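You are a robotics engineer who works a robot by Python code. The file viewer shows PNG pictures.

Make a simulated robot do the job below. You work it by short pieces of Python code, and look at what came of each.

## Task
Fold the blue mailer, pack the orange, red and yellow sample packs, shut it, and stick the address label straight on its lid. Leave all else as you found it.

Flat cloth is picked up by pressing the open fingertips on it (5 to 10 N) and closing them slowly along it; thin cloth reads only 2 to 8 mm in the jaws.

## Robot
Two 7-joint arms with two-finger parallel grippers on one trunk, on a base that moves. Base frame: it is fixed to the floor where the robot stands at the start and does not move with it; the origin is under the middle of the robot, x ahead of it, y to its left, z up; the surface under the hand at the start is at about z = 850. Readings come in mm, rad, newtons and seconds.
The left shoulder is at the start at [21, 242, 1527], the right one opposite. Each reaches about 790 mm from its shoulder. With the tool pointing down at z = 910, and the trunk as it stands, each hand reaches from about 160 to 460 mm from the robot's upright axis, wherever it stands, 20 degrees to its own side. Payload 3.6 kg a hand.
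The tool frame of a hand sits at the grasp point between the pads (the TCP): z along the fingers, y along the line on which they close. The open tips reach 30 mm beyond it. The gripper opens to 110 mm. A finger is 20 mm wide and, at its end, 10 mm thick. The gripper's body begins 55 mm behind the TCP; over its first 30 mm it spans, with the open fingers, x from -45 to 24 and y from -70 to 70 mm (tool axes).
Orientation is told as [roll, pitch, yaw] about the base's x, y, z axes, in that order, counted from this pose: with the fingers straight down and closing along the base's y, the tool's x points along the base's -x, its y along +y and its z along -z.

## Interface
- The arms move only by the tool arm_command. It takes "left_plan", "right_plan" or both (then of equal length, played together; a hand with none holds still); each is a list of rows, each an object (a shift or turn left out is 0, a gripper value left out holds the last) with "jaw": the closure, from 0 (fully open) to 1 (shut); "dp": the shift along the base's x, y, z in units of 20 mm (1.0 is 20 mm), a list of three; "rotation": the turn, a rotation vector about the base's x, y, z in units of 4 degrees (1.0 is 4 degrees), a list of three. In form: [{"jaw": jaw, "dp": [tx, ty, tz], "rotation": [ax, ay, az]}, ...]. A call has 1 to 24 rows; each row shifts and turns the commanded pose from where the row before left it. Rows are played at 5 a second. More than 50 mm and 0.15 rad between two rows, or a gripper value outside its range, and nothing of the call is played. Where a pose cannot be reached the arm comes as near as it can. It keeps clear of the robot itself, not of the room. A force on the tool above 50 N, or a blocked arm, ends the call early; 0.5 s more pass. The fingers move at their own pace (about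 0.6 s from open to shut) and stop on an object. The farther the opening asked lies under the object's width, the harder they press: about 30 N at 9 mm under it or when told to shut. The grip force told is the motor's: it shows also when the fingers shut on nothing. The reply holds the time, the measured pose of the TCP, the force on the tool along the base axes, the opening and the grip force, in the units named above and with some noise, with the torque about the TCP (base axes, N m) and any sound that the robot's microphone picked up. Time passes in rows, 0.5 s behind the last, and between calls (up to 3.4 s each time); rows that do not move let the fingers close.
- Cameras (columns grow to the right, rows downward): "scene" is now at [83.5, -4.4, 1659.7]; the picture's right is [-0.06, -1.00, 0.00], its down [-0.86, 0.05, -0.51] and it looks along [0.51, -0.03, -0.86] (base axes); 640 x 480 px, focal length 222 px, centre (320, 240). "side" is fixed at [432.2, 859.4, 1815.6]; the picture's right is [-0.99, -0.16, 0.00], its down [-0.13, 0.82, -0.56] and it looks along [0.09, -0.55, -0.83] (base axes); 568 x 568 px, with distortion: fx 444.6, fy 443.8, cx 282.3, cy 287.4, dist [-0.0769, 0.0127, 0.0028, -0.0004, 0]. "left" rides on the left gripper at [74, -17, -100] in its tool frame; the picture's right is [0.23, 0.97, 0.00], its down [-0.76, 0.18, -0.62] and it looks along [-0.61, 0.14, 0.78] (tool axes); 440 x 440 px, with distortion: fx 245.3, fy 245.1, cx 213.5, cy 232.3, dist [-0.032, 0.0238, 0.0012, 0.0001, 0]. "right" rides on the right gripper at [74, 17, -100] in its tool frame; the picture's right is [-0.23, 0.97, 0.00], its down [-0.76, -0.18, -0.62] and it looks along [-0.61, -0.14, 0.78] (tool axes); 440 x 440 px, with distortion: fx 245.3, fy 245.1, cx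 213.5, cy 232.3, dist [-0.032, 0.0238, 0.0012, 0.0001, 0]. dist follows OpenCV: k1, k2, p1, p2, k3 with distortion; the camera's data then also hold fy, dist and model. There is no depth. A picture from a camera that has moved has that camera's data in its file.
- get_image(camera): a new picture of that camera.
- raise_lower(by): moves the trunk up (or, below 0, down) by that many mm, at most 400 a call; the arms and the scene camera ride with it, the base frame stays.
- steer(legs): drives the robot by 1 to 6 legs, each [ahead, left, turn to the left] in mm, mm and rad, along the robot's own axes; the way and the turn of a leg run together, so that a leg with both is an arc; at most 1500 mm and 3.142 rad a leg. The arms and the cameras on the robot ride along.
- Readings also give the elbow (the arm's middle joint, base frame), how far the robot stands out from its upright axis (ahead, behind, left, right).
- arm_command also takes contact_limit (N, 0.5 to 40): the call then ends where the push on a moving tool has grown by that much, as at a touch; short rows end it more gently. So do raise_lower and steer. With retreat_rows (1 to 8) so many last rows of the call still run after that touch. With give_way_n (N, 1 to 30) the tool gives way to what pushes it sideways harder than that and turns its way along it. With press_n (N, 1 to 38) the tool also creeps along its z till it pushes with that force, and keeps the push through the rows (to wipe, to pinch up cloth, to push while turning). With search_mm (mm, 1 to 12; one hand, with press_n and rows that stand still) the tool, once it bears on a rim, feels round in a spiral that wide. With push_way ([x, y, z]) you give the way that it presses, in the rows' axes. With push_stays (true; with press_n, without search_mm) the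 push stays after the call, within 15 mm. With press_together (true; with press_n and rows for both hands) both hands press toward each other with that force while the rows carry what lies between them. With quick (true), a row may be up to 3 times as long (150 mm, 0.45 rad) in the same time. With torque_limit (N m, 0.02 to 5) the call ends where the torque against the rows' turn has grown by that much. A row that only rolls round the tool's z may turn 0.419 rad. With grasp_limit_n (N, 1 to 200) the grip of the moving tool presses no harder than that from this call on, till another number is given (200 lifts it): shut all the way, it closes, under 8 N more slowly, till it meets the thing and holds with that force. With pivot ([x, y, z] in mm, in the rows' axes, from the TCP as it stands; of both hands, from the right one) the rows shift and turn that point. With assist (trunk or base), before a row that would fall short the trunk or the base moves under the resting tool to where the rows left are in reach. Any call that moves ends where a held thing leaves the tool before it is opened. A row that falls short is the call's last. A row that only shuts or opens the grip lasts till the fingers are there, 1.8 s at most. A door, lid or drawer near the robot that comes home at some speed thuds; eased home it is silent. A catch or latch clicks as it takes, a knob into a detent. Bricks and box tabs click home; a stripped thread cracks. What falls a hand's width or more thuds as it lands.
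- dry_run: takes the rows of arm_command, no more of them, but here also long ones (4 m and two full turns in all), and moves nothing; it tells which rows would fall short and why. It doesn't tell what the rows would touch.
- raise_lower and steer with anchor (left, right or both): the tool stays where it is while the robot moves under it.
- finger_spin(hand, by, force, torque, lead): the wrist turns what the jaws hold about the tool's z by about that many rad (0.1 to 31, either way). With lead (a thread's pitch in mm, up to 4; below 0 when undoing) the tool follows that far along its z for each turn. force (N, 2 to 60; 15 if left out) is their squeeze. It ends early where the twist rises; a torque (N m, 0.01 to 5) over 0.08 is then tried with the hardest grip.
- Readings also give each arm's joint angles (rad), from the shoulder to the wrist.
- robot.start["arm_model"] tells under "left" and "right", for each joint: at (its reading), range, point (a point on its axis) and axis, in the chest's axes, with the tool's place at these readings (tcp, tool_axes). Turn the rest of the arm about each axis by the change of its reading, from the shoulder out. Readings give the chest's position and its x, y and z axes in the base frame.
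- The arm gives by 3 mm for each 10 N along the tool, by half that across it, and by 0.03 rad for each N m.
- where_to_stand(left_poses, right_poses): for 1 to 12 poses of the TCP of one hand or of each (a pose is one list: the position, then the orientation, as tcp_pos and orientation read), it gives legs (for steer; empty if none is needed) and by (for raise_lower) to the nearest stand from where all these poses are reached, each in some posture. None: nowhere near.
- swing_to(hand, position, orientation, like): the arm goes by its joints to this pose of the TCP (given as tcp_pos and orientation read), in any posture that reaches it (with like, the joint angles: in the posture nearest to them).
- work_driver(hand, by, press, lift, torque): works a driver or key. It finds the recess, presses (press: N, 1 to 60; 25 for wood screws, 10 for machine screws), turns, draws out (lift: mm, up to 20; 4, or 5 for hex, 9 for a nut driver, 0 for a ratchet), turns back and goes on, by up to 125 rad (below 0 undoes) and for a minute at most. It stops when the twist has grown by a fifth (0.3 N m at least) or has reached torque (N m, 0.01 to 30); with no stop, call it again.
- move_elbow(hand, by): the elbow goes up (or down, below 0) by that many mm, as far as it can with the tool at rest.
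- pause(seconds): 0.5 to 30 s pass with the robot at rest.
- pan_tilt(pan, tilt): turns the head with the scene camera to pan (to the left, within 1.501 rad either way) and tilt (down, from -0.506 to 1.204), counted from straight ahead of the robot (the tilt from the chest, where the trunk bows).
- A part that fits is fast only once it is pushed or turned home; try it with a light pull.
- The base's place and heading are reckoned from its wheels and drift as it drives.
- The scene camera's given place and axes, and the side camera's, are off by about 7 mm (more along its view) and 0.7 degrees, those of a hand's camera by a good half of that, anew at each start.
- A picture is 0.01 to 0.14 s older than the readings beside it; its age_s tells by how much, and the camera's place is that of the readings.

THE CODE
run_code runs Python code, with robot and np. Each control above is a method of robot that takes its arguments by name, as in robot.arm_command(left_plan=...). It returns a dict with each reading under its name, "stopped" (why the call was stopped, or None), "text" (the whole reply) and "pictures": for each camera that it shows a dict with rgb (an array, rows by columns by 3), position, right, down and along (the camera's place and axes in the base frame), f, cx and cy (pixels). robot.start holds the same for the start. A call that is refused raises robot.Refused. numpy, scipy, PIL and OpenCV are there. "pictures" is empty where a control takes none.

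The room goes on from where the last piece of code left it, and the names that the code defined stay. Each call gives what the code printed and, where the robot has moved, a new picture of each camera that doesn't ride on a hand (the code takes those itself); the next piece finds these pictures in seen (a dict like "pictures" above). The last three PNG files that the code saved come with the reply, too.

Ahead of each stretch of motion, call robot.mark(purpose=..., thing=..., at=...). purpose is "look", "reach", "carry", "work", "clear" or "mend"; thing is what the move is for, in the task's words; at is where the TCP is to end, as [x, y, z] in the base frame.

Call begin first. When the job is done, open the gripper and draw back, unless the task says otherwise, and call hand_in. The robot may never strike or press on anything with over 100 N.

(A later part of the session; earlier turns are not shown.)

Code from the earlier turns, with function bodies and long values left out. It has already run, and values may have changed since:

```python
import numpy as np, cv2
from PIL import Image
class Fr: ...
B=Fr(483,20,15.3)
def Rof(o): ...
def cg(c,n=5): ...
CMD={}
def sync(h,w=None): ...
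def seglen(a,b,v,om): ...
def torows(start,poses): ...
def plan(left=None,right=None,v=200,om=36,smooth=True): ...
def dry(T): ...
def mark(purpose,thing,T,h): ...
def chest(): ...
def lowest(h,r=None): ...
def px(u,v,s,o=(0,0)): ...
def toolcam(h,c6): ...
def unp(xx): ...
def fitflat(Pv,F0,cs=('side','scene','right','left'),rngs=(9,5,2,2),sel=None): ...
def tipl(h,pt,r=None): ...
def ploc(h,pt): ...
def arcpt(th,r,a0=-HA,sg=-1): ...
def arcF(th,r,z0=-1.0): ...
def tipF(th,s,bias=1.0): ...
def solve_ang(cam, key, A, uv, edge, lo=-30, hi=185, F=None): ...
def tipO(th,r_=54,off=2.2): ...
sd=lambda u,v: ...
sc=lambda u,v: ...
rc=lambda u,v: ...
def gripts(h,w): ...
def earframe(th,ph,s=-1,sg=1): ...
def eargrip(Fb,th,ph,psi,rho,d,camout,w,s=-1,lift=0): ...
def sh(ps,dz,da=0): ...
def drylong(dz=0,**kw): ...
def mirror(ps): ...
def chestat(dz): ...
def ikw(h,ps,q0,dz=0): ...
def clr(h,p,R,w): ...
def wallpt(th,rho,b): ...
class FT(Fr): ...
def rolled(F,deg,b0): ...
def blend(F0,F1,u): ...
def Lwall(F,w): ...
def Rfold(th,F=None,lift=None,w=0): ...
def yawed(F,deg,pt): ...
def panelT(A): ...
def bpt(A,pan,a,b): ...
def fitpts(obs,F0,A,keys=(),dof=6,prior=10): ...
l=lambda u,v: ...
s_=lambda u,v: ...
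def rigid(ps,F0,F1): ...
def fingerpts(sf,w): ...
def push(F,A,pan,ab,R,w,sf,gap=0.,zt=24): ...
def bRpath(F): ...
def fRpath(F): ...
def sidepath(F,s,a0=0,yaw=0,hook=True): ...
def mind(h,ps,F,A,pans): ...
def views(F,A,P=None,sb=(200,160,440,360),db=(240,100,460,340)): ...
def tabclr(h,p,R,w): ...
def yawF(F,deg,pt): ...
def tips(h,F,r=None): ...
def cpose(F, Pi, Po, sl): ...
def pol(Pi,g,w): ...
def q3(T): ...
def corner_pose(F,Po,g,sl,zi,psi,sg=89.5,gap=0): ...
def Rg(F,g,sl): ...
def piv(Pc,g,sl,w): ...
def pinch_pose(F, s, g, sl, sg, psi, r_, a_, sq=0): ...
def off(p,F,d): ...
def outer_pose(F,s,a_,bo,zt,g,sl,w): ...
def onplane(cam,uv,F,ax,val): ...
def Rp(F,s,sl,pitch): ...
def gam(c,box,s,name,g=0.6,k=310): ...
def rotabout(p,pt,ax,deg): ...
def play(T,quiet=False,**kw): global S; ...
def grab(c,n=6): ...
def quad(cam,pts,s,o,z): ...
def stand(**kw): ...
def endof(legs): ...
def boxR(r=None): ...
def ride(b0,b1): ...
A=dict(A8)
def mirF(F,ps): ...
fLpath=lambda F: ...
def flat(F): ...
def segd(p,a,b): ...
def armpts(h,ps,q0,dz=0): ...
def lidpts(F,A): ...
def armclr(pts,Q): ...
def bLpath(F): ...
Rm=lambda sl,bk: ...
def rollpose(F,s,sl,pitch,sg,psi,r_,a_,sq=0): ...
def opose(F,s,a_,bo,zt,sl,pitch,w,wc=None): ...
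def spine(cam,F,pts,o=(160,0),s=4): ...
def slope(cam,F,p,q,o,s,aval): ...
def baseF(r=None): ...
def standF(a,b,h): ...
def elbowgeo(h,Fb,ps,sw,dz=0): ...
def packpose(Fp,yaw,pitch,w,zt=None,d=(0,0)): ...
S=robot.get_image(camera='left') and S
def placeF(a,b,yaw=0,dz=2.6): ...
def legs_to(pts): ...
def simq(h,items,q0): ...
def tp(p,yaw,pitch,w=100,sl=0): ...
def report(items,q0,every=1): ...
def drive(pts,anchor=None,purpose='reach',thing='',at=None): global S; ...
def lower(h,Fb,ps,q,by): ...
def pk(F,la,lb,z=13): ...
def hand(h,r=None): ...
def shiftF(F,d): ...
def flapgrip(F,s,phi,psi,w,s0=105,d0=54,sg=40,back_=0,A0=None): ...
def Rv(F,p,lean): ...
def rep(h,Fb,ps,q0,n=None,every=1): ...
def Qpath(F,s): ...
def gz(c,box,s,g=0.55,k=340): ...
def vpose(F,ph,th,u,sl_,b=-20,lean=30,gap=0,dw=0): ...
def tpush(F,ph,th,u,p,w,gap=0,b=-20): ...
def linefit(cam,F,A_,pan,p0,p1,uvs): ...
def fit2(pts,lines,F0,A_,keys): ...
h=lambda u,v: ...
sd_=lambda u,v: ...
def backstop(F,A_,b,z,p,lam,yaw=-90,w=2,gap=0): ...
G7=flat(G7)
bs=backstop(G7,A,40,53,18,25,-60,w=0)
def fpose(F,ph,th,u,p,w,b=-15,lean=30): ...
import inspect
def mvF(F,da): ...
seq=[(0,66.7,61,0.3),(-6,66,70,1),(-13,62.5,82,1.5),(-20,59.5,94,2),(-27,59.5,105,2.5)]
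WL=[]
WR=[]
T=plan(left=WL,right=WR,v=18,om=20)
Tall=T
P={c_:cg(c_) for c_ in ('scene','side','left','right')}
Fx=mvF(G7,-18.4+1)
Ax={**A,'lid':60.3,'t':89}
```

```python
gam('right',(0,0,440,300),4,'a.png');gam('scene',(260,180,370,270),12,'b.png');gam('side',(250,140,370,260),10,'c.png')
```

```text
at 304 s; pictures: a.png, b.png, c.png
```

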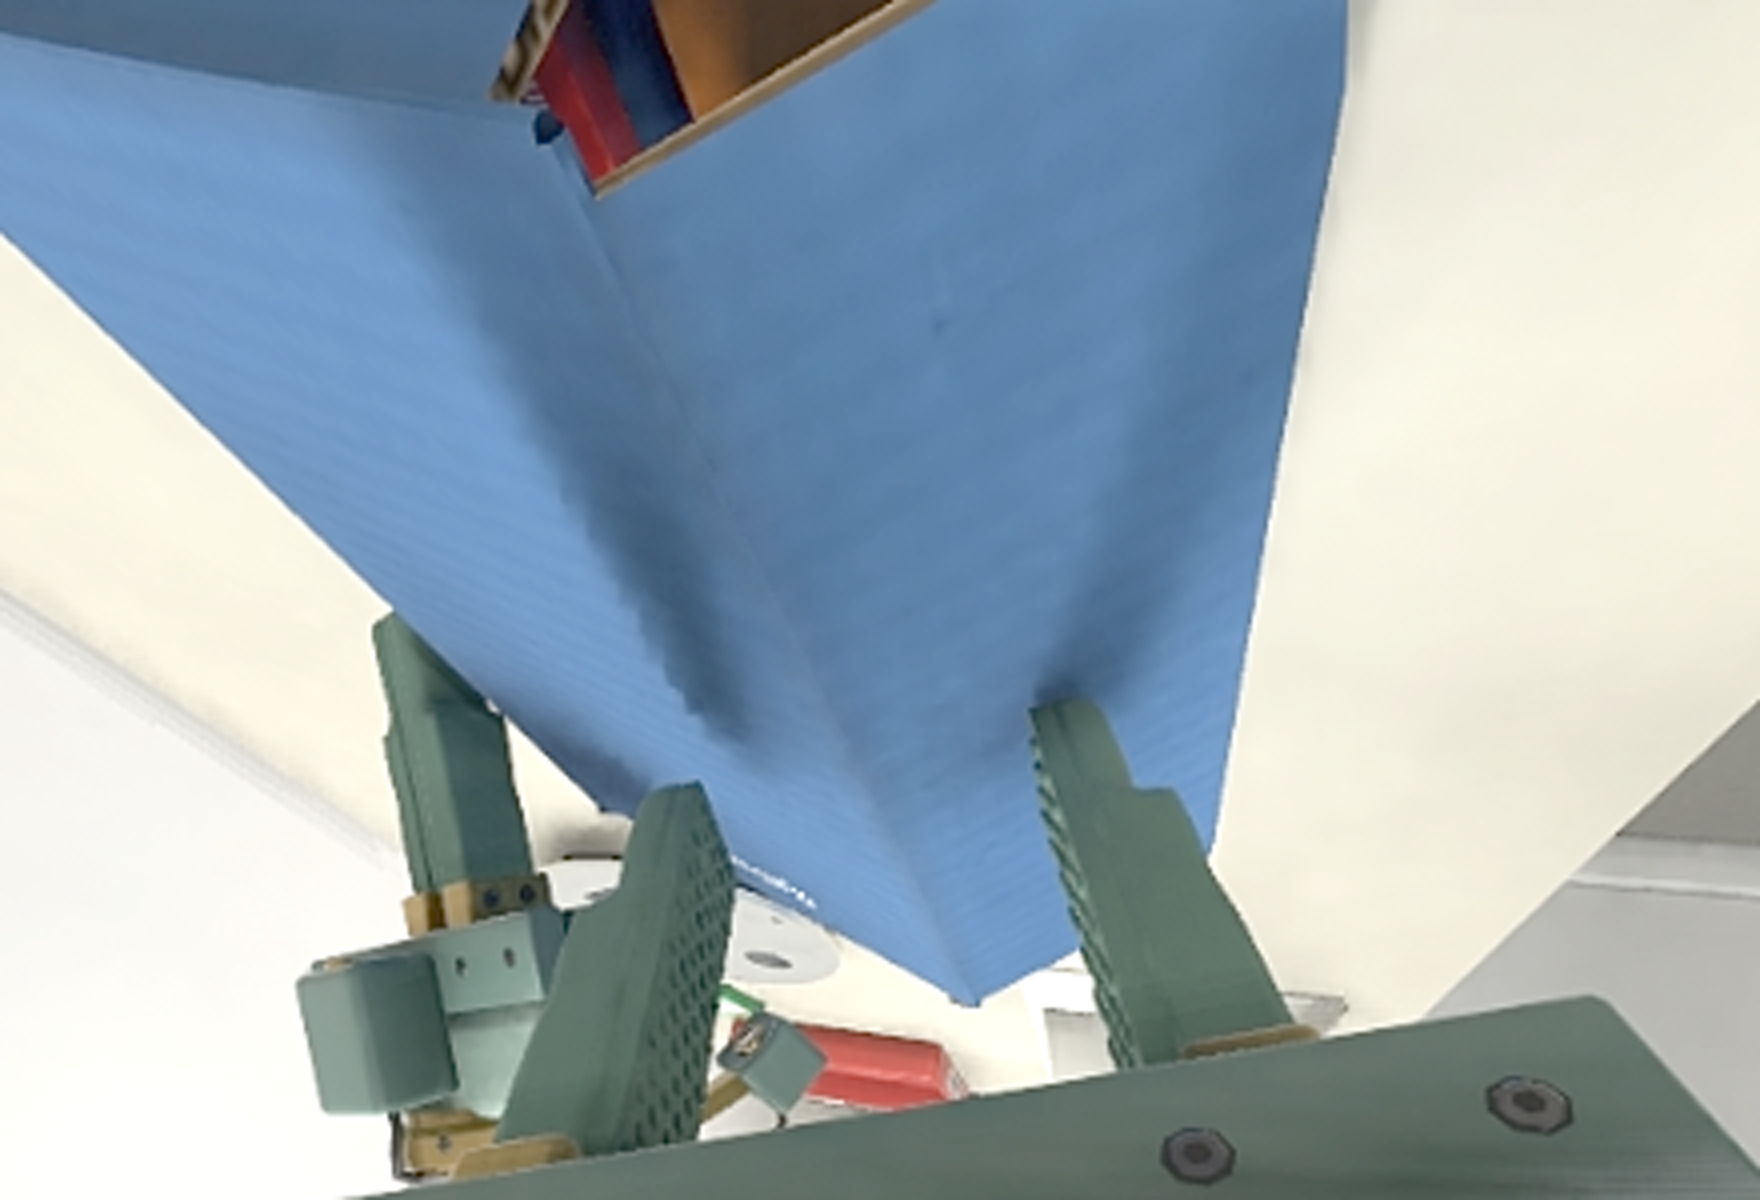

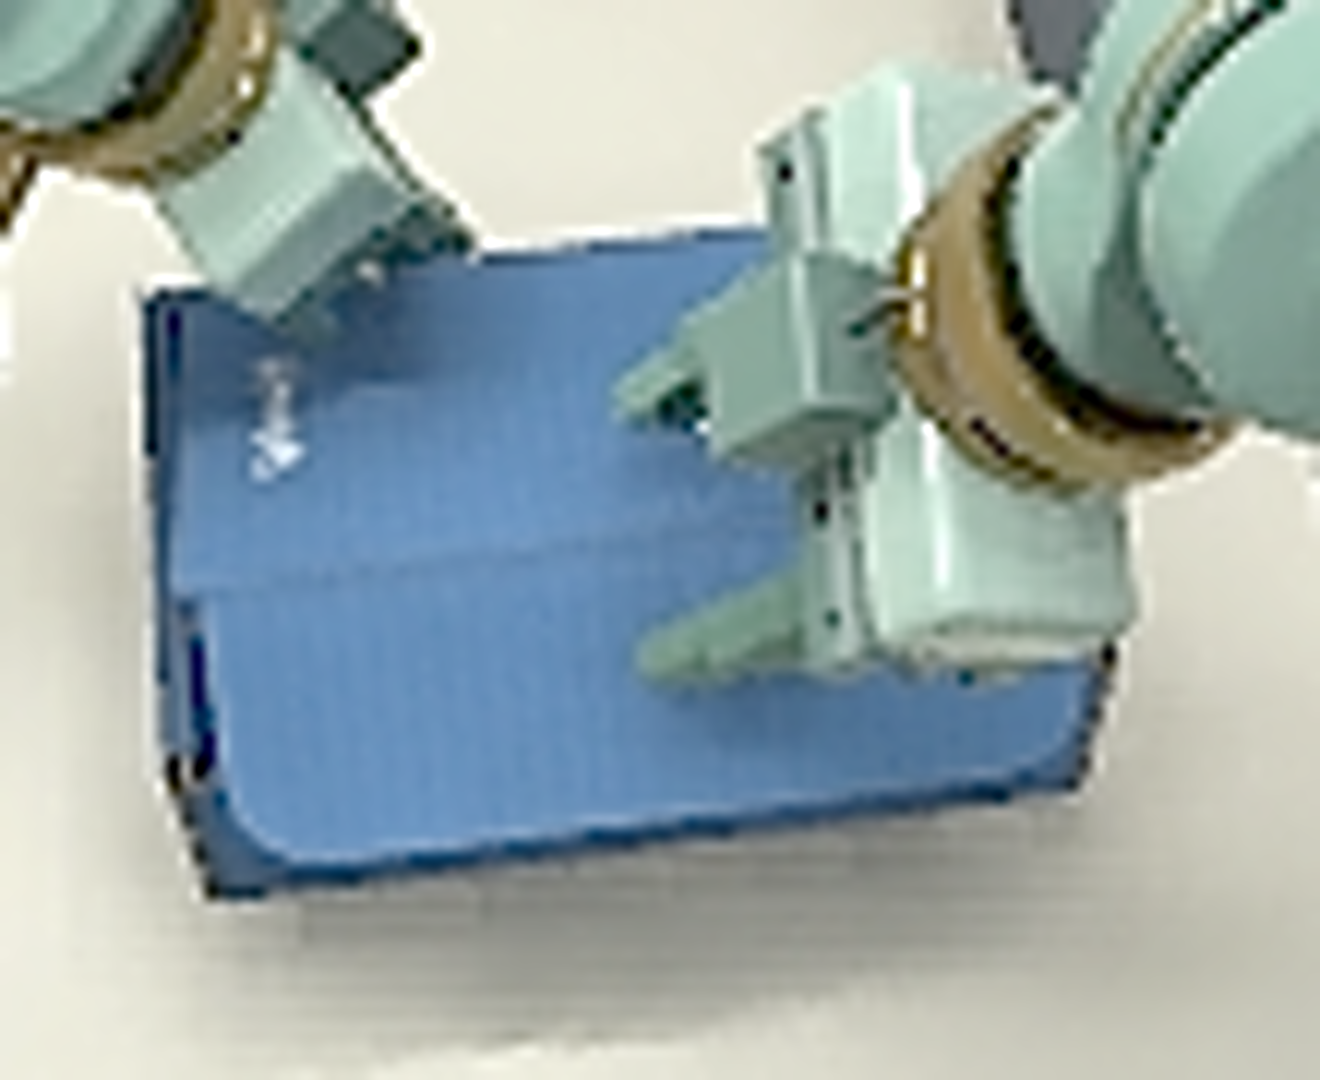

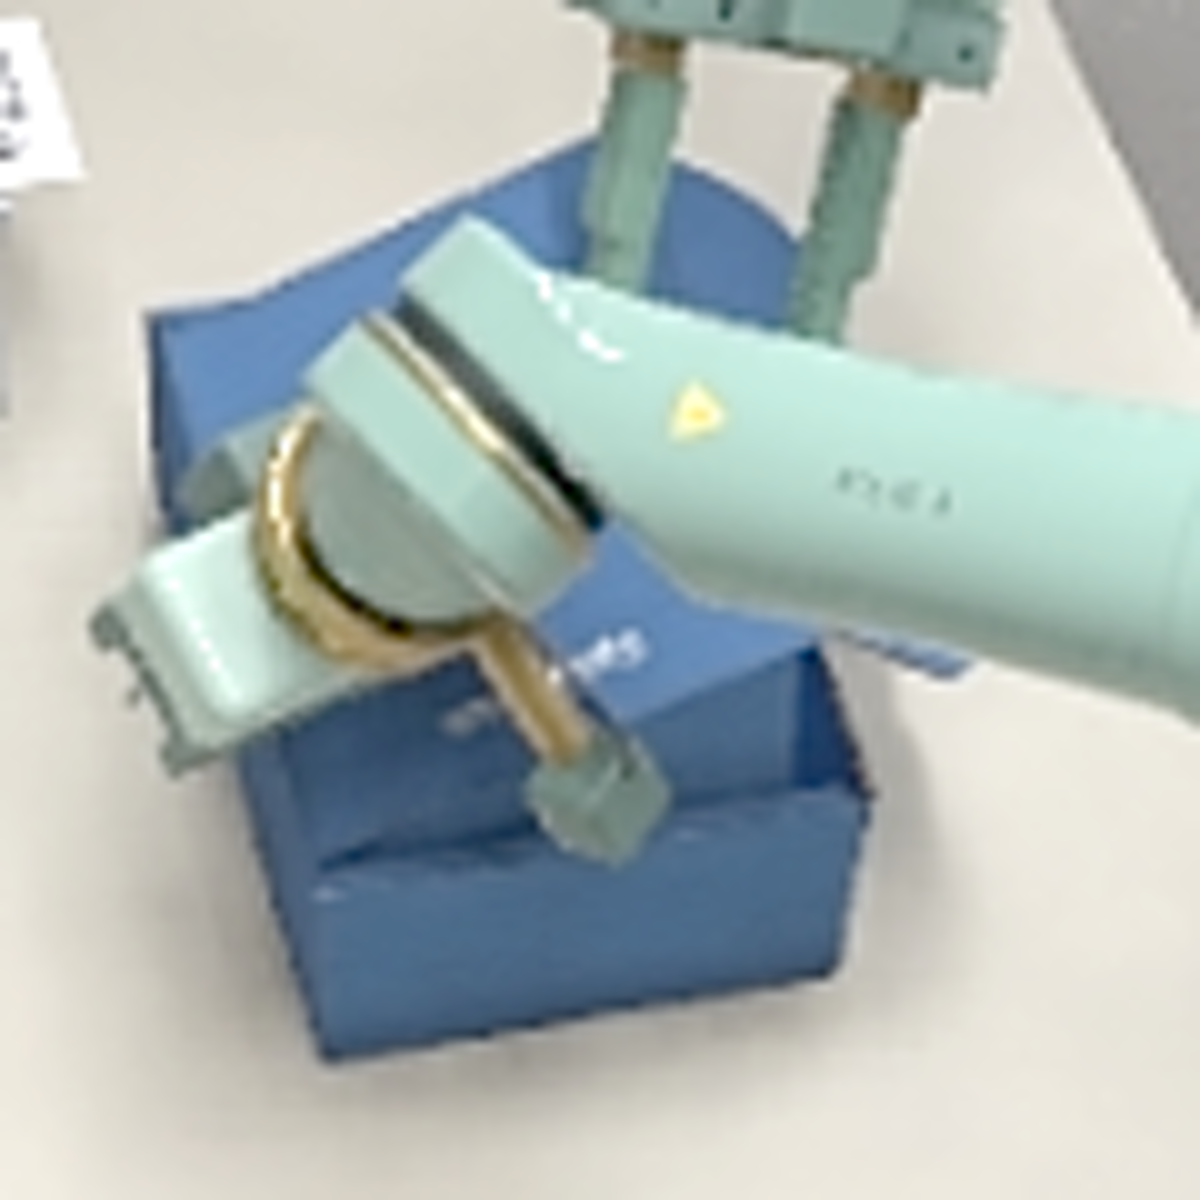

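```python
def mkpx(s,ox,oy): return lambda x,y:np.array([(x+0.5)/s-0.5+ox,(y+0.5)/s-0.5+oy])
pr_,psc,psd=mkpx(4,0,0),mkpx(12,260,180),mkpx(10,250,140)
pts=[(P['right'],('lid',290,-105),pr_(540,118)),(P['right'],('lid',290,105),pr_(975,1003)),
     (P['scene'],('lid',290,105),psc(175,598)),(P['scene'],('oL',74.5,188),psc(148,295)),(P['scene'],('floor',-75.5,116),psc(212,897)),(P['scene'],('floor',-75.5,-116),psc(1080,790)),
     (P['side'],('floor',75.5,116.6),psd(328,1062)),(P['side'],('floor',-75.5,116.6),psd(835,975)),(P['side'],('oR',74.5,-188),psd(148,315)),(P['side'],('lid',290,105),psd(815,648))]
lines=[(P['right'],'t',(354,-85),(354,85),[pr_(1335,150),pr_(1270,520),pr_(1218,830)]),
       (P['right'],'lid',(145,-105),(145,105),[pr_(5,240),pr_(370,590),pr_(600,805)]),
       (P['right'],'lid',(145,-105),(290,-105),[pr_(5,38),pr_(300,88)]),
       (P['scene'],'t',(354,-85),(354,85),[psc(330,864),psc(1000,778)])]
G8,A8=fit2(pts,lines,G7,A,('lid','t'))
print(np.round(B.l(G8.o),1),np.degrees(np.arctan2(G8.R[1,0],G8.R[0,0]))-15.3)
G8=flat(G8)
views(G8,A8,P)
def tuckpt(F,A_,h_='right'):
    R=Rof(S[h_+'_orientation']);p=np.array(S[h_+'_tcp_pos']);w=S[h_+'_opening']
    for sf in (1,-1):
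        Q=F.l(fingerpts(sf,w)@R.T+p)
        for pan in ('t','lid'):
            T_=panelT(A_)[pan];L=(Q-T_[:3,3])@T_[:3,:3];m=(L[:,0]>(290 if pan=='t' else 145))&(L[:,0]<(354 if pan=='t' else 290))
            if m.any():
                i=np.argmax(np.where(m,L[:,2],-1e9));print(sf,pan,np.round(L[i],1),np.round(Q[i],1))
tuckpt(G8,A8)
print('edge',bpt(A8,'t',354,0))
Rl=Rof(S['left_orientation']);Q=G8.l(np.vstack([fingerpts(1,0),fingerpts(-1,0)])@Rl.T+S['left_tcp_pos']);m=Q[:,2]<73;print('left',np.round(Q[m][np.argsort(Q[m,0])[:4]],1))
```

```text
fit [-5.8 -0.6  3.7] {'lid': 68.7, 't': 50.8} [ 0.   0.1 -0.2 -1.  -0.5 -0.3 -1.1 -1.  -0.2  0.7 -0.3 -0.1 -1.2 -0.4  0.4 -0.8 -0.1 -1.2  0.  -1.   0.3 -0.2 -0.4 -1.  -0.7  0.8  0.4 -0.3  0.3  0.6]
[ 31.3 -85.8   0.5] 6.446236837001454
1 t [315.6 -14.5   1.5] [-82.6 -14.5 111.3]
-1 lid [267.2 -17.2 -11.1] [-35.  -17.2 127.4]
edge [-116.28940451    0.           92.72256791]
left [[66.6 49.1 72. ]
 [71.2 51.1 72.3]
 [71.8 50.  70.1]
 [72.4 48.9 68. ]]
at 304 s; pictures: a.png, b.png, c.png
```

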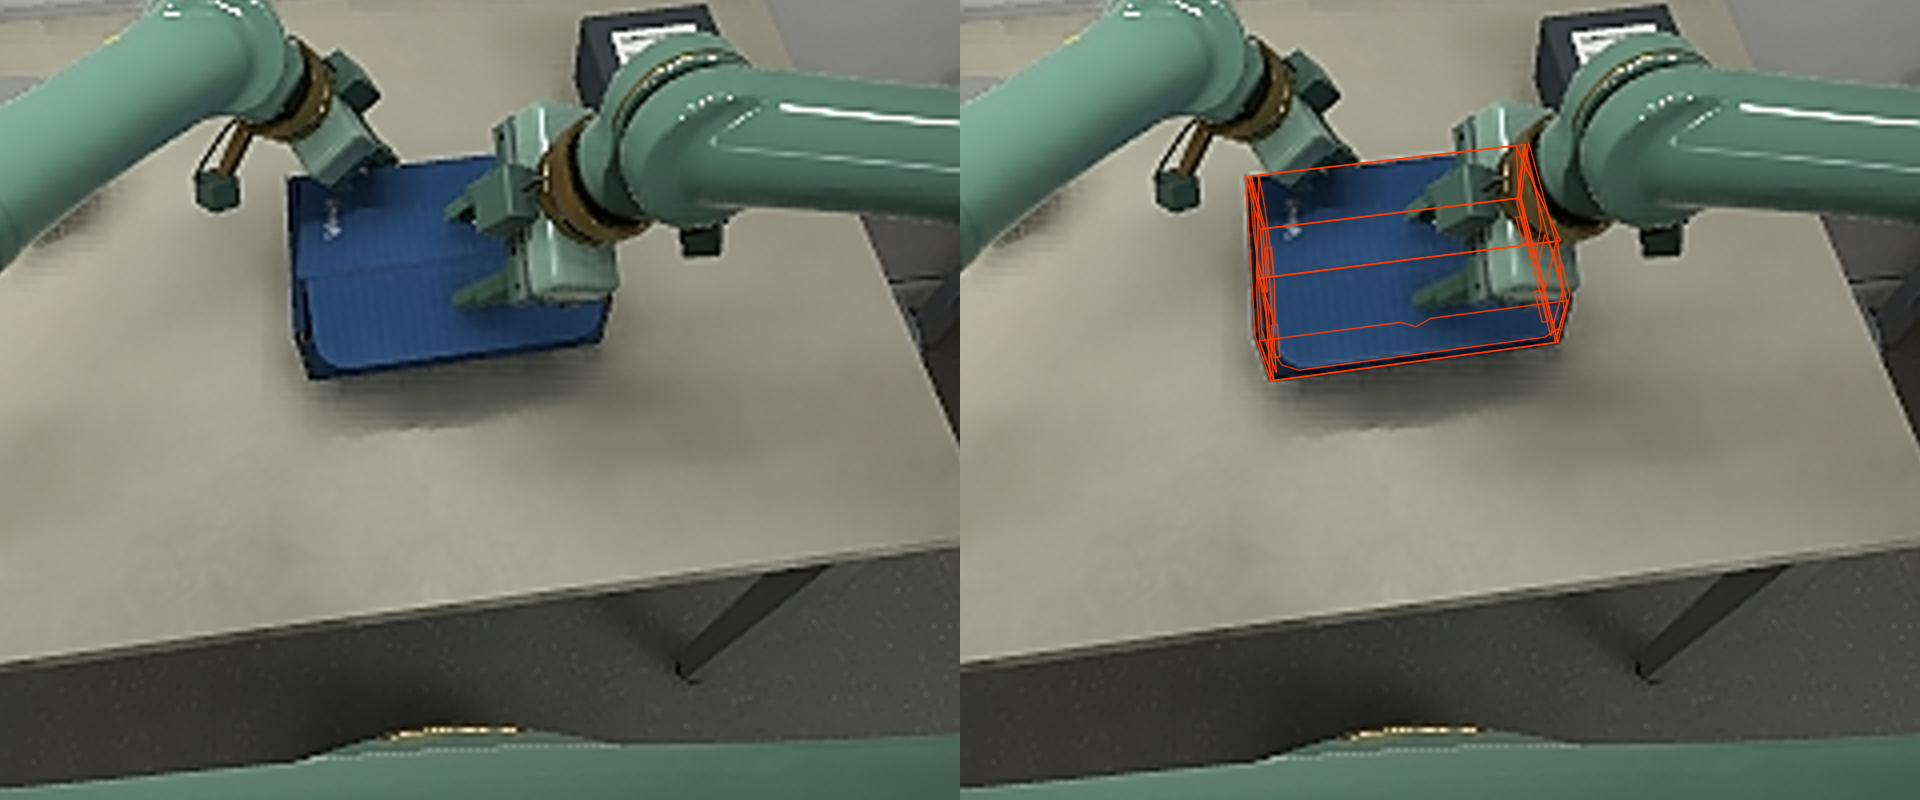

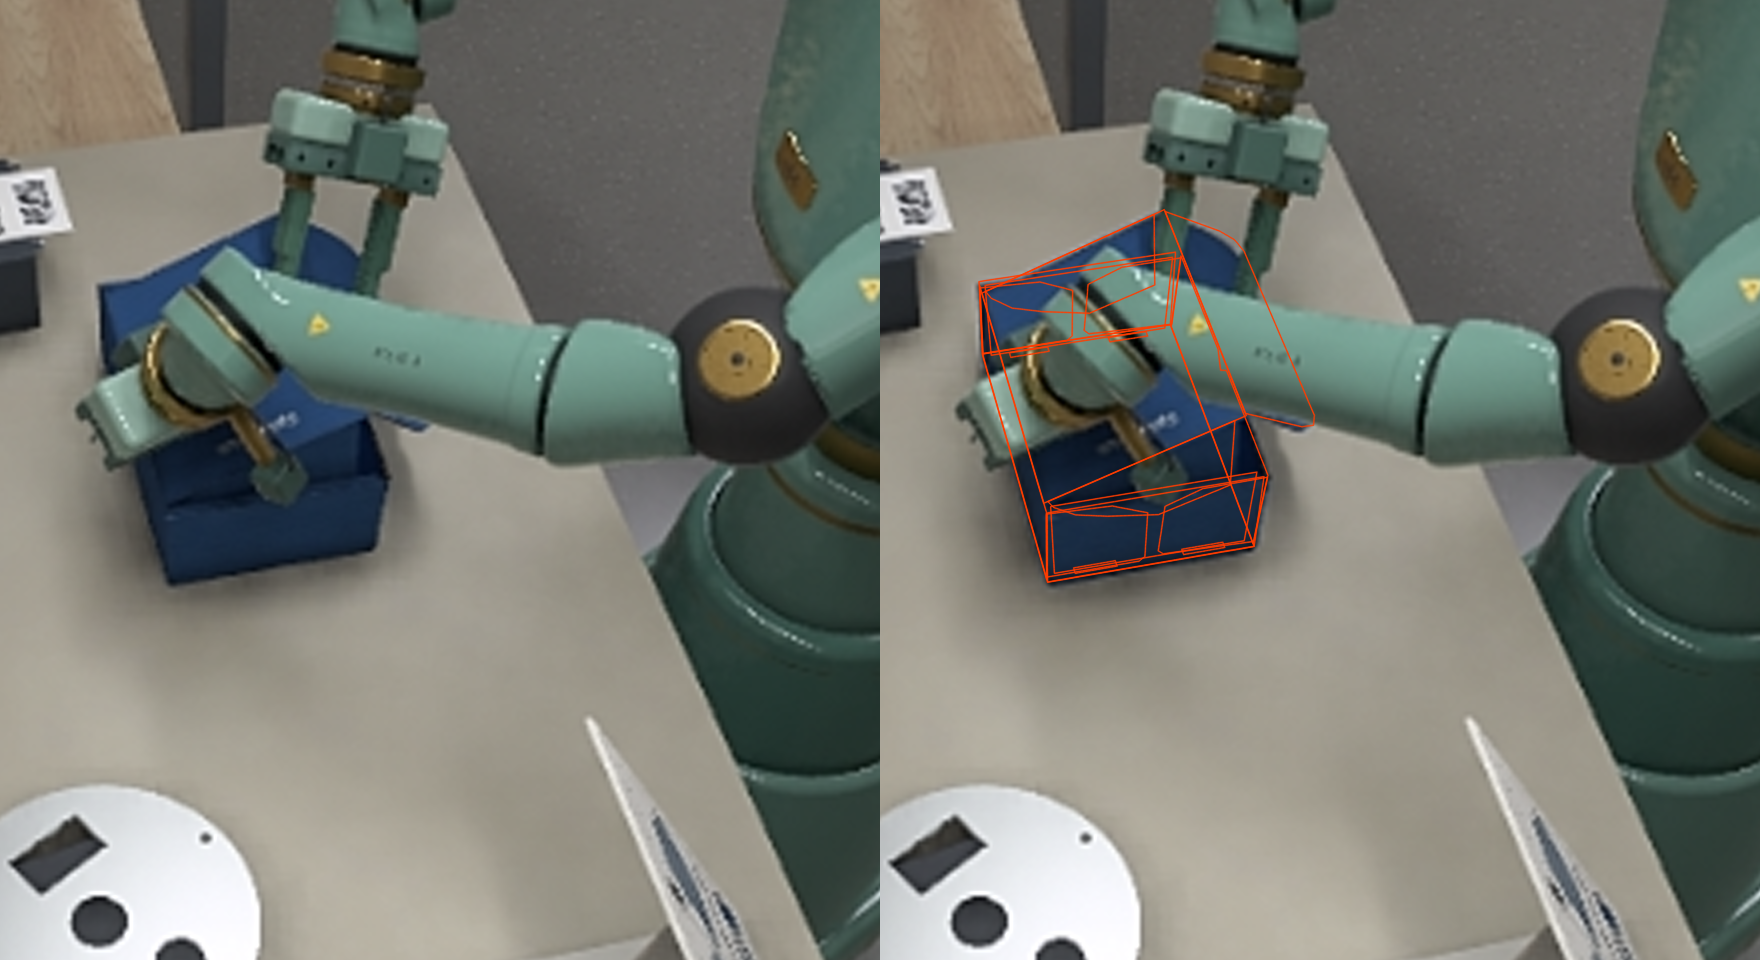

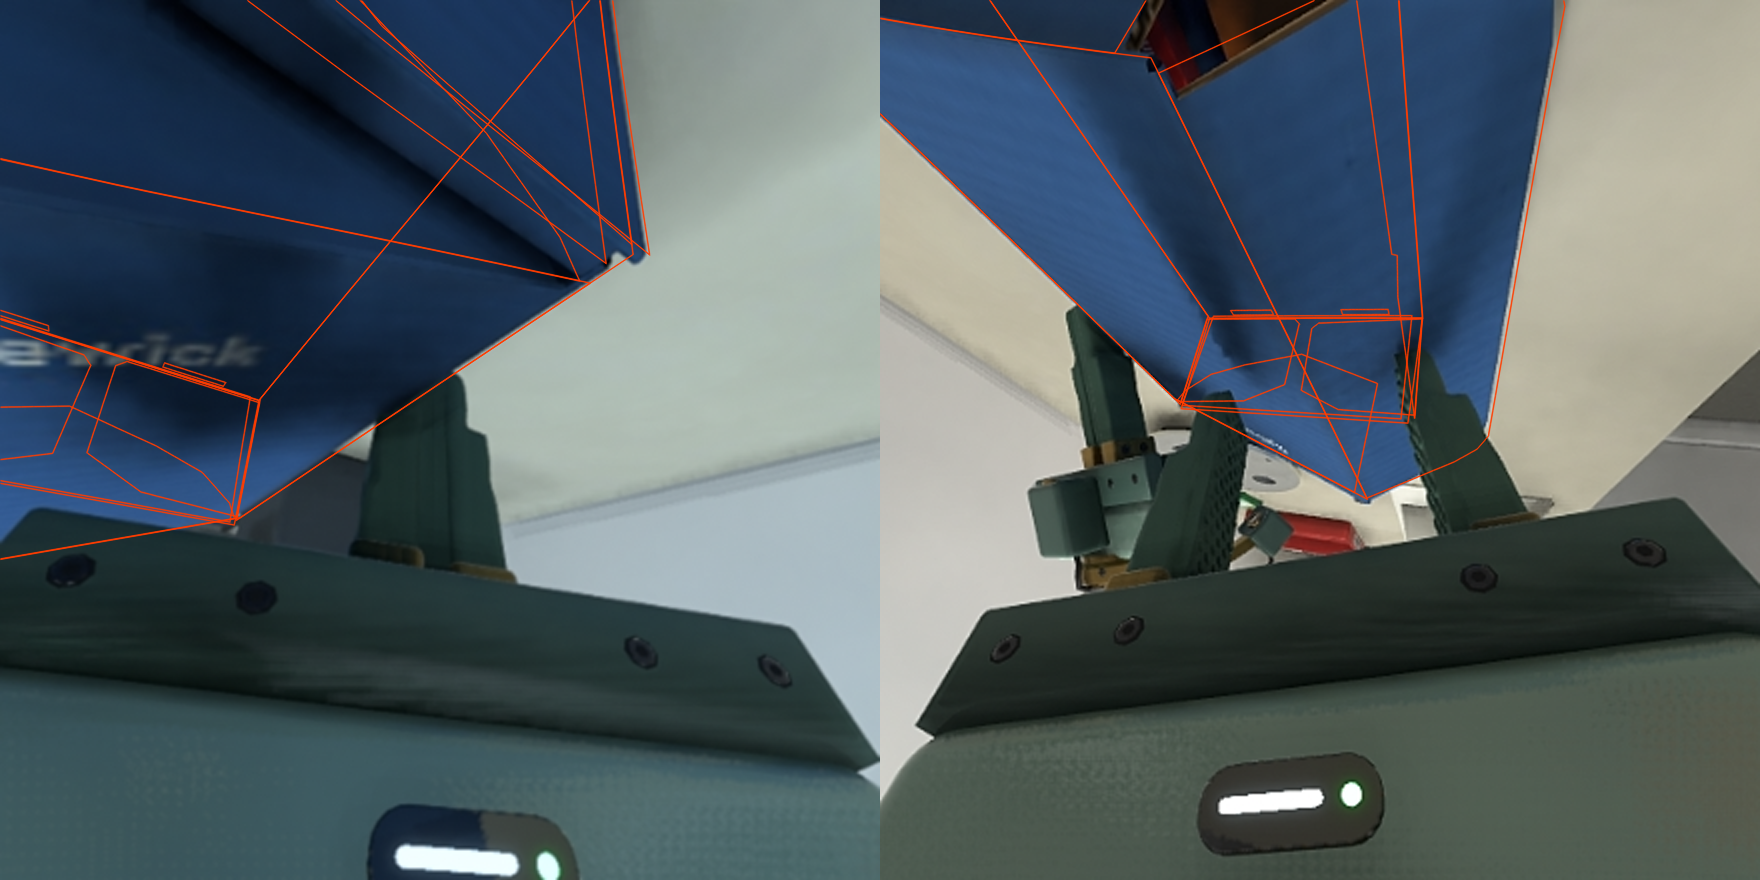

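```python
from scipy.optimize import brentq
from scipy.spatial import cKDTree
A=dict(A8)
def epose(F,a,z,ph,w,b=-15,lean=20,gap=0):
    T_=panelT({**A,'lid':ph})['lid']
    def mk(p):
        R=Rv(F,p,lean);t=F.w([a,b,z])-R@[9,w/2,29.5];return t,R
    def f(p):
        t,R=mk(p);q=F.l(t+R@[9,-w/2,29.5]);return -((q-T_[:3,3])@T_[:3,:3])[2]-0.05-gap
    p=brentq(f,-30,60);t,R=mk(p);epose.p=p;q=F.l(t+R@[9,-w/2,29.5]);epose.s=((q-T_[:3,3])@T_[:3,:3])[0]-145
    return (t,R,w)
def boxd(Q,lo,hi): return np.linalg.norm(np.maximum(np.maximum(np.array(lo)-Q,Q-np.array(hi)),0),axis=1)
def toolboxes(h_,w):
    sy=1 if h_=='right' else -1
    return {'body':((-45,-70,-85),(24,70,-55)),'body2':((-45,-57,-118),(26,57,-85)),'cam':((58,17*sy-20,-130),(100,17*sy+20,-88)),'wr':((-55,-55,-225),(55,55,-118)),
            'f+':((-10,w/2,-55),(10,w/2+15,5)),'f-':((-10,-w/2-15,-55),(10,-w/2,5)),'t+':((-10,w/2,5),(10,w/2+10,30)),'t-':((-10,-w/2-10,5),(10,-w/2,30))}
def cloud(h_,ps):
    o=[]
    for lo,hi in toolboxes(h_,ps[2]).values():
        g=np.stack(np.meshgrid(*[np.linspace(lo[i],hi[i],max(2,int((hi[i]-lo[i])/6)+1)) for i in range(3)]),-1).reshape(-1,3);o.append(g)
    return np.vstack(o)@ps[1].T+ps[0]
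def clr(h_,ps,Wp,keys=None):
    Q=(Wp-ps[0])@ps[1];return {k:round(float(boxd(Q,*v).min()),1) for k,v in toolboxes(h_,ps[2]).items() if keys is None or k in keys}
def lidcloud(F,A_):
    T_=panelT(A_);o=[]
    for pan,(a0,a1),hb in (('lid',(145,290),105),('t',(290,354),100),('f',(-145,-74.5),113)):
        g=np.stack(np.meshgrid(np.linspace(a0,a1,70),np.linspace(-hb,hb,100),[0],[1]),-1).reshape(-1,4);o.append((g@T_[pan].T)[:,:3])
    return F.w(np.vstack(o))
meas=lambda h_:(np.array(S[h_+'_tcp_pos'],float),Rof(S[h_+'_orientation']),S[h_+'_opening'])
LC=cloud('left',meas('left'))
for (a_,z_,ph,th,w) in [(-107.3,106.3,64,55,105),(-113,98,64,56,108),(-103,86,62.5,70,104),(-88,80,60,86,94),(-70,78,59.5,103,82),(-69.5,77,70,100,80)]:
    ps=epose(G8,a_,z_,ph,w);Ax={**A,'lid':ph,'t':th}
    print((a_,z_,ph,th,w),'p %.1f s %.0f'%(epose.p,epose.s),'edge',np.round(bpt(Ax,'t',354,0)[[0,2]],1),'\n   box',clr('right',ps,lidcloud(G8,Ax),('body','cam','f+','f-')),'\n   left',clr('right',ps,LC))
r=robot.get_image(camera='right');print([k for k in r.keys()])
```

```text
(-107.3, 106.3, 64, 55, 105) p 2.2 s 86 edge [-111.8  104.1] 
   box {'body': 46.4, 'cam': 60.6, 'f+': 18.9, 'f-': 20.0} 
   left {'body': 28.7, 'body2': 50.4, 'cam': 142.3, 'wr': 65.5, 'f+': 122.6, 'f-': 17.5, 't+': 120.0, 't-': 20.1}
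(-113, 98, 64, 56, 108) p 7.5 s 90 edge [-111.3  103.2] 
   box {'body': 43.9, 'cam': 58.5, 'f+': 16.3, 'f-': 19.0} 
   left {'body': 35.4, 'body2': 58.6, 'cam': 148.3, 'wr': 72.4, 'f+': 130.9, 'f-': 20.0, 't+': 126.5, 't-': 23.5}
(-103, 86, 62.5, 70, 104) p 15.1 s 87 edge [-101.3   95.3] 
   box {'body': 35.2, 'cam': 50.6, 'f+': 13.3, 'f-': 16.8} 
   left {'body': 40.8, 'body2': 65.4, 'cam': 149.7, 'wr': 79.9, 'f+': 126.1, 'f-': 20.3, 't+': 120.3, 't-': 23.1}
(-88, 80, 60, 86, 94) p 23.1 s 88 edge [-86.9  91. ] 
   box {'body': 28.8, 'cam': 45.4, 'f+': 12.7, 'f-': 13.7} 
   left {'body': 47.3, 'body2': 73.4, 'cam': 151.4, 'wr': 89.9, 'f+': 116.9, 'f-': 22.9, 't+': 109.9, 't-': 22.5}
(-70, 78, 59.5, 103, 82) p 26.8 s 83 edge [-69.7  84.2] 
   box {'body': 22.3, 'cam': 38.3, 'f+': 13.2, 'f-': 12.3} 
   left {'body': 44.5, 'body2': 71.4, 'cam': 147.0, 'wr': 89.1, 'f+': 103.3, 'f-': 20.8, 't+': 96.6, 't-': 21.2}
(-69.5, 77, 70, 100, 80) p 14.5 s 71 edge [-72.9  58.2] 
   box {'body': 32.5, 'cam': 47.5, 'f+': 8.3, 'f-': 18.7} 
   left {'body': 29.0, 'body2': 48.5, 'cam': 134.0, 'wr': 64.3, 'f+': 97.5, 'f-': 20.9, 't+': 95.5, 't-': 25.5}
['stopped', 'text', 'taken', 'pictures']
at 304 s; pictures: none, as the robot has not moved
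```

```python
w1=epose(G8,-106,106,64,106)
T=plan(right=[w1],v=22,om=14);T=q3(T)
for p_,R_,w_ in T['right']: print(np.round(G8.l(p_+R_@[9,w_/2,29.5]),1),np.round(G8.l(p_+R_@[9,-w_/2,29.5]),1),round(w_,1))
if dry(T):
    mark('work','tuck flap of the blue mailer',T,'right')
    r=play(T)
    P={c_:cg(c_) for c_ in ('scene','side','left','right')}
    views(G8,{**A,'lid':65,'t':54},P)
```

```text
[-82.4 -12.3 112.2] [-31.4 -15.3 128.7] 53.7
[-85.5 -12.6 110.3] [-27.2 -15.4 126.8] 60.7
[-88.6 -12.8 108.7] [-23.  -15.3 124.7] 67.6
[-91.8 -13.2 107.5] [-18.7 -15.3 122.4] 74.6
[-95.  -13.5 106.6] [-14.5 -15.2 119.9] 81.6
[-98.2 -13.9 106. ] [-10.3 -15.2 117.1] 88.6
[-101.3  -14.4  105.7] [ -6.2 -15.1 114.1] 95.5
[-104.5  -14.8  105.8] [ -2.1 -15.  110.9] 102.5
[-106.  -15.  106.] [ -0.  -15.  109.2] 106.0
9 rows: every row is in reach
t 305.8 stopped None
left B [108.2 -30.   82.9] rpy [  4.4 -30.  -62.3] F [2.5 0.8 4.3] M [-0.02  0.08 -0.03] open 0.0 8.9 elb [-193.  189.  315.] q [ 0.96  0.18 -1.09  0.88  1.37 -1.05 -0.28]
right B [ -21.2 -108.5  139. ] rpy [ -1.7 -20.1  96.9] F [-0.9 -0.3  1.2] M [-0.01  0.09 -0.01] open 106.2 0.3 elb [-163. -417.  384.] q [ 1.24  0.38 -1.61  1.47  1.77 -1.24 -0.27]
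  > right joints allow a turn about the tool's z of: [3.84, -2.618]
  > stops so far: 2, the hardest at 51 N
  right meas-cmd [-0.8 -0.1  0.1] [ 0.   0.2 -0.1]
at 306 s; pictures: scene, side, a.png, b.png, c.png
```

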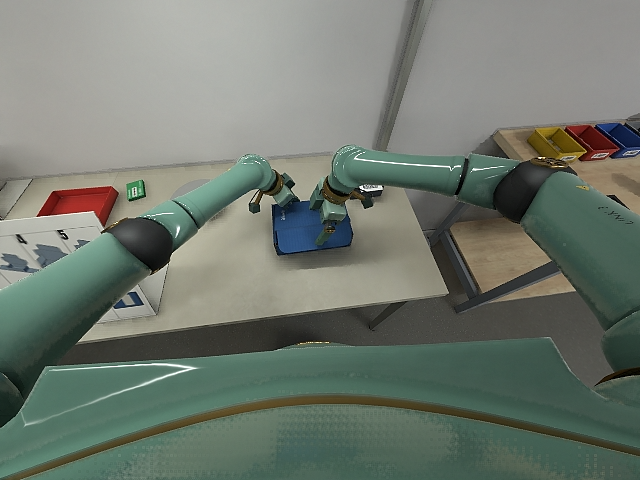

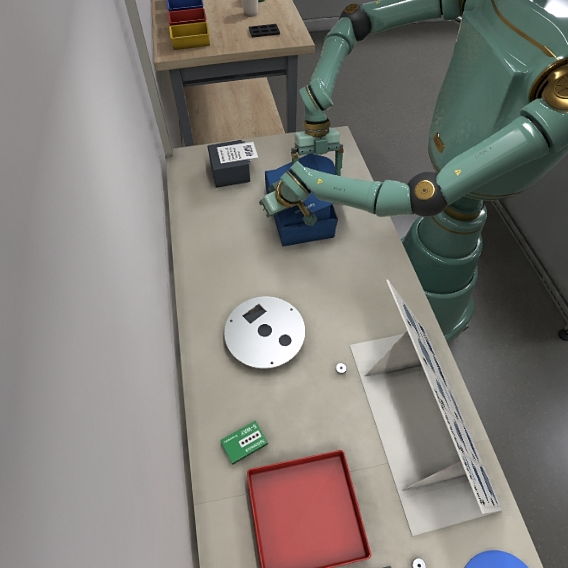

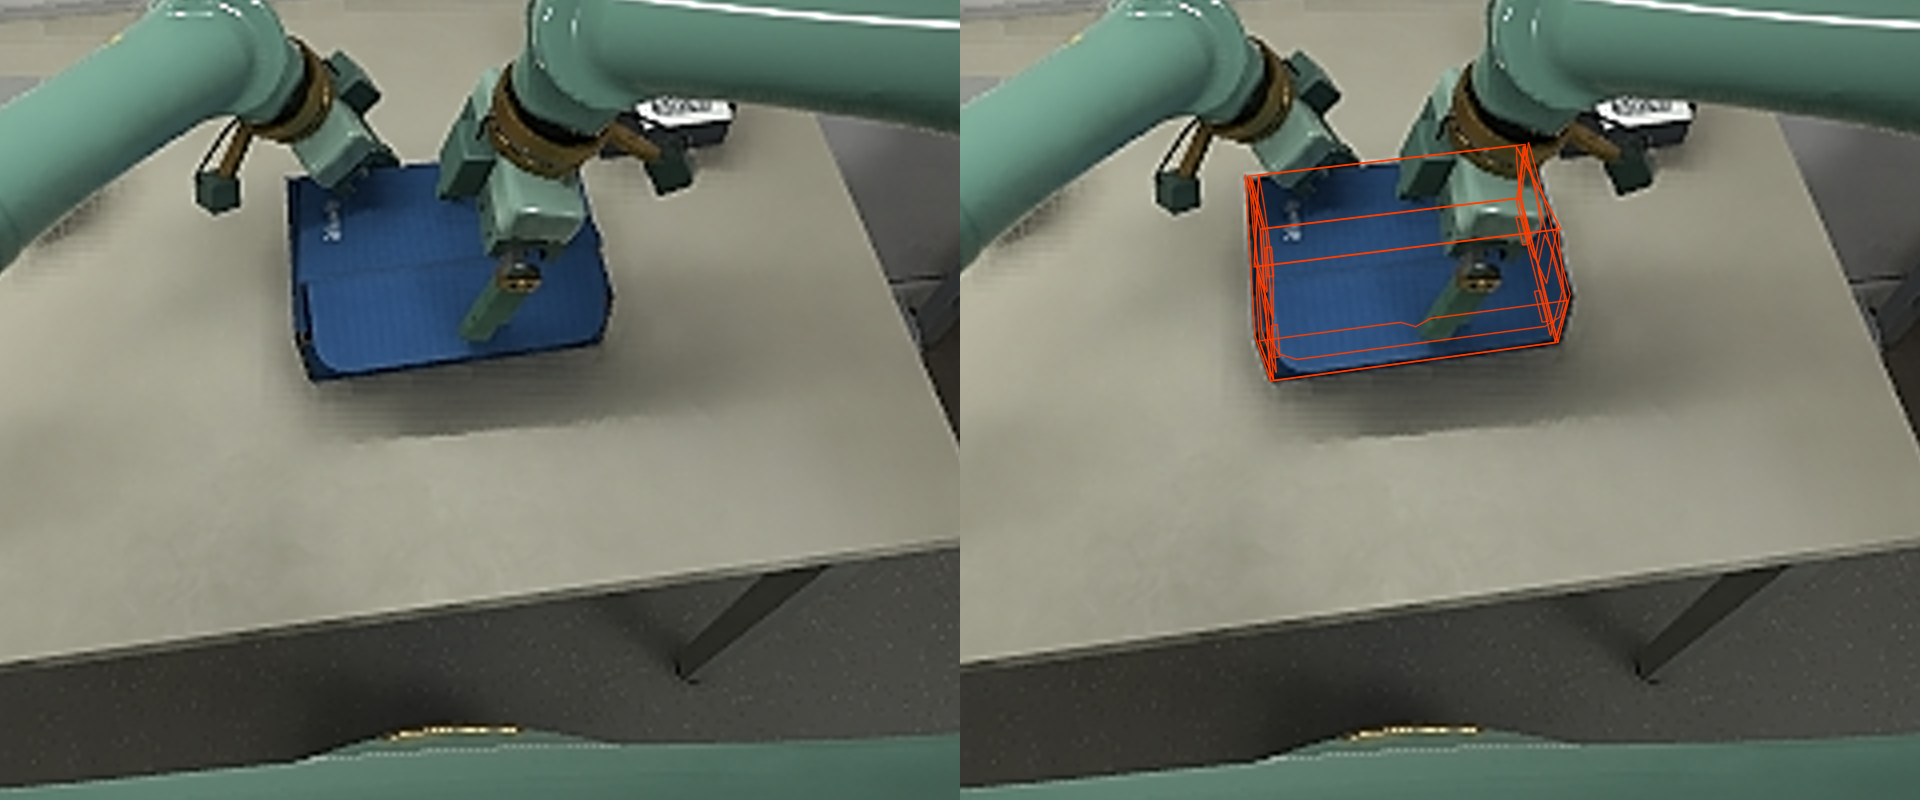

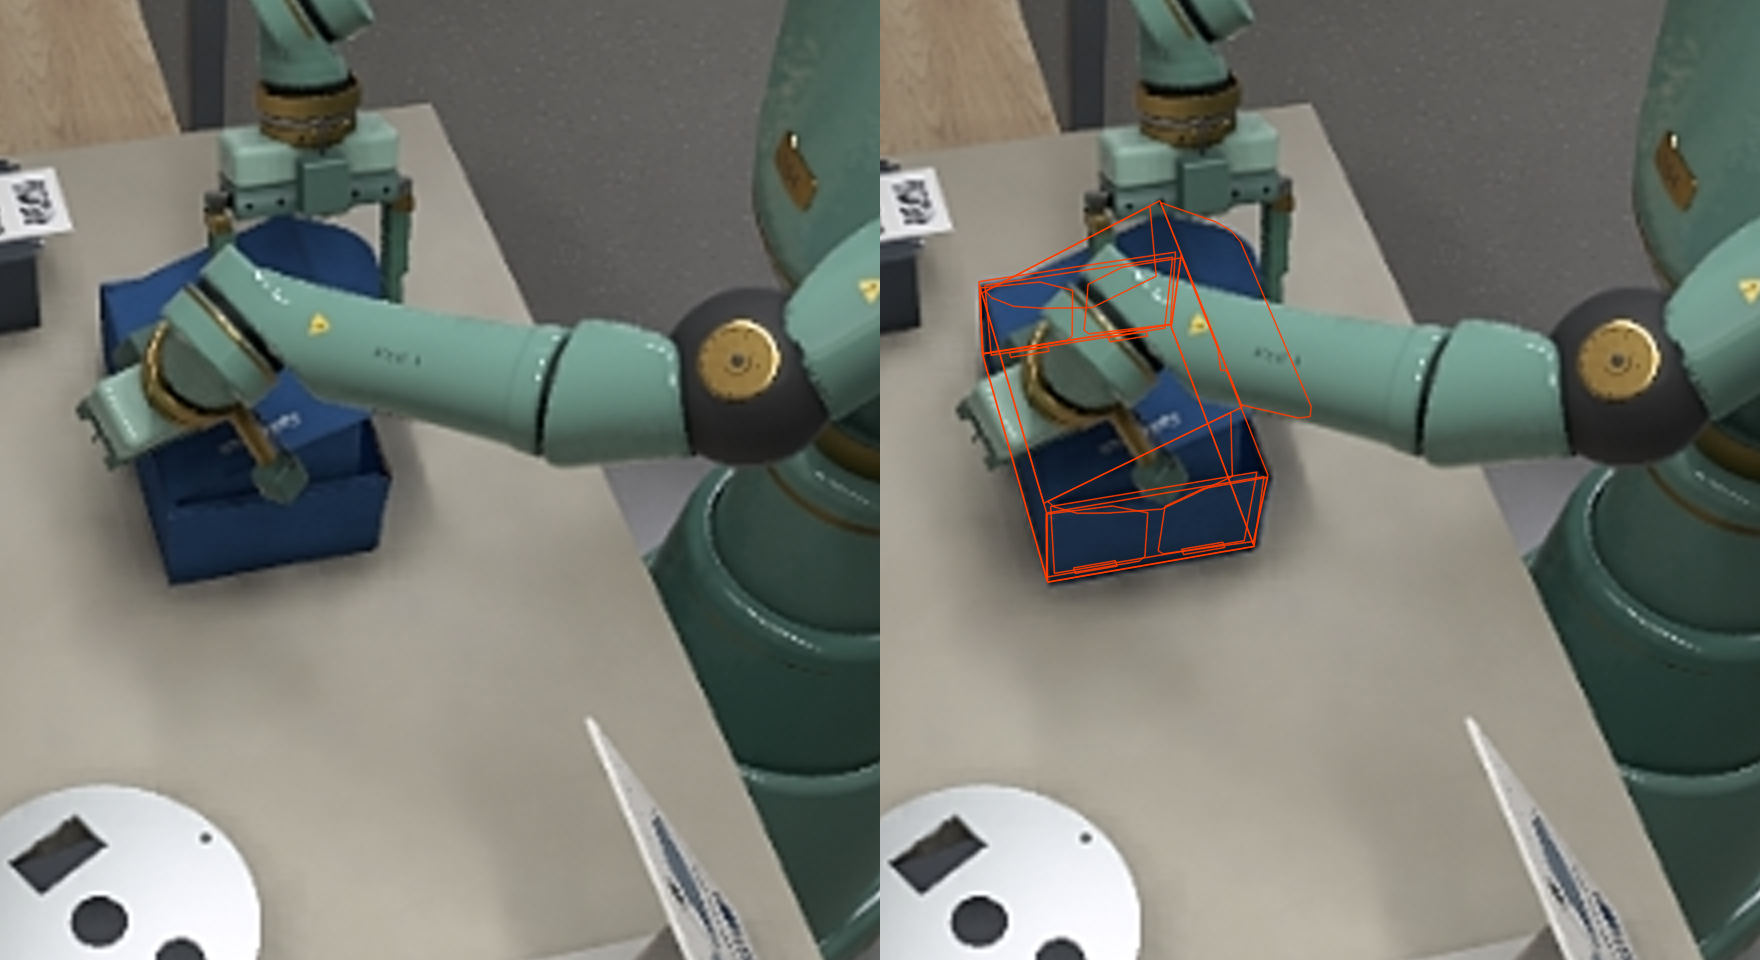

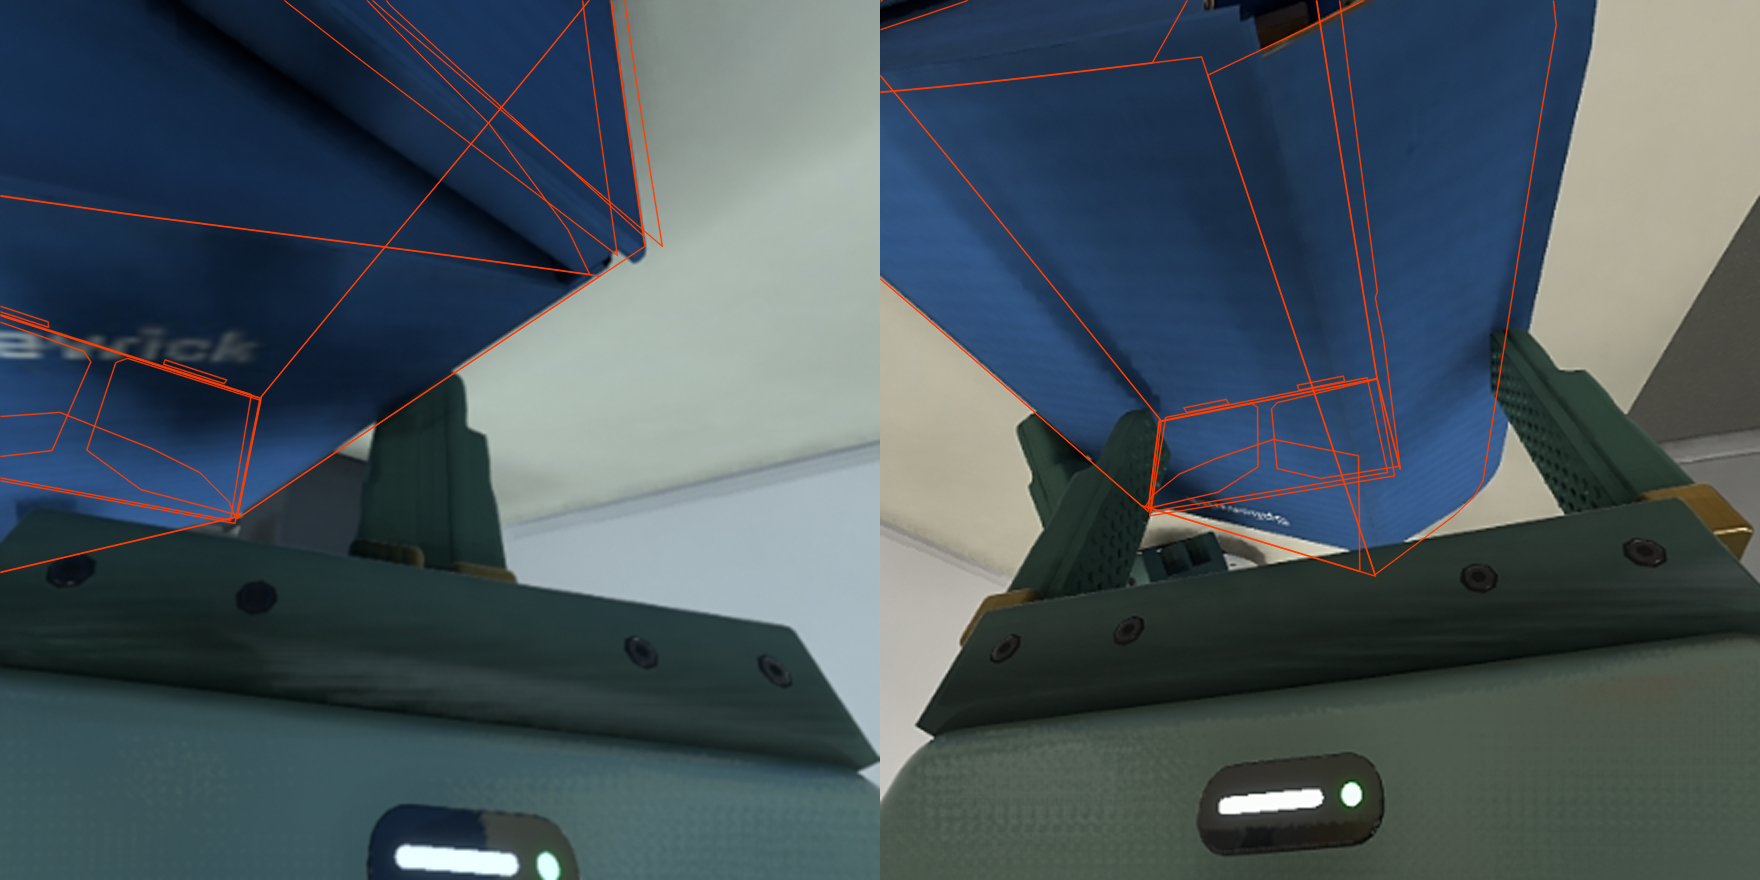

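```python
gam('right',(0,0,440,300),4,'a.png');gam('scene',(260,180,370,270),12,'b.png');gam('side',(250,140,370,260),10,'c.png')
```

```text
at 306 s; pictures: a.png, b.png, c.png
```

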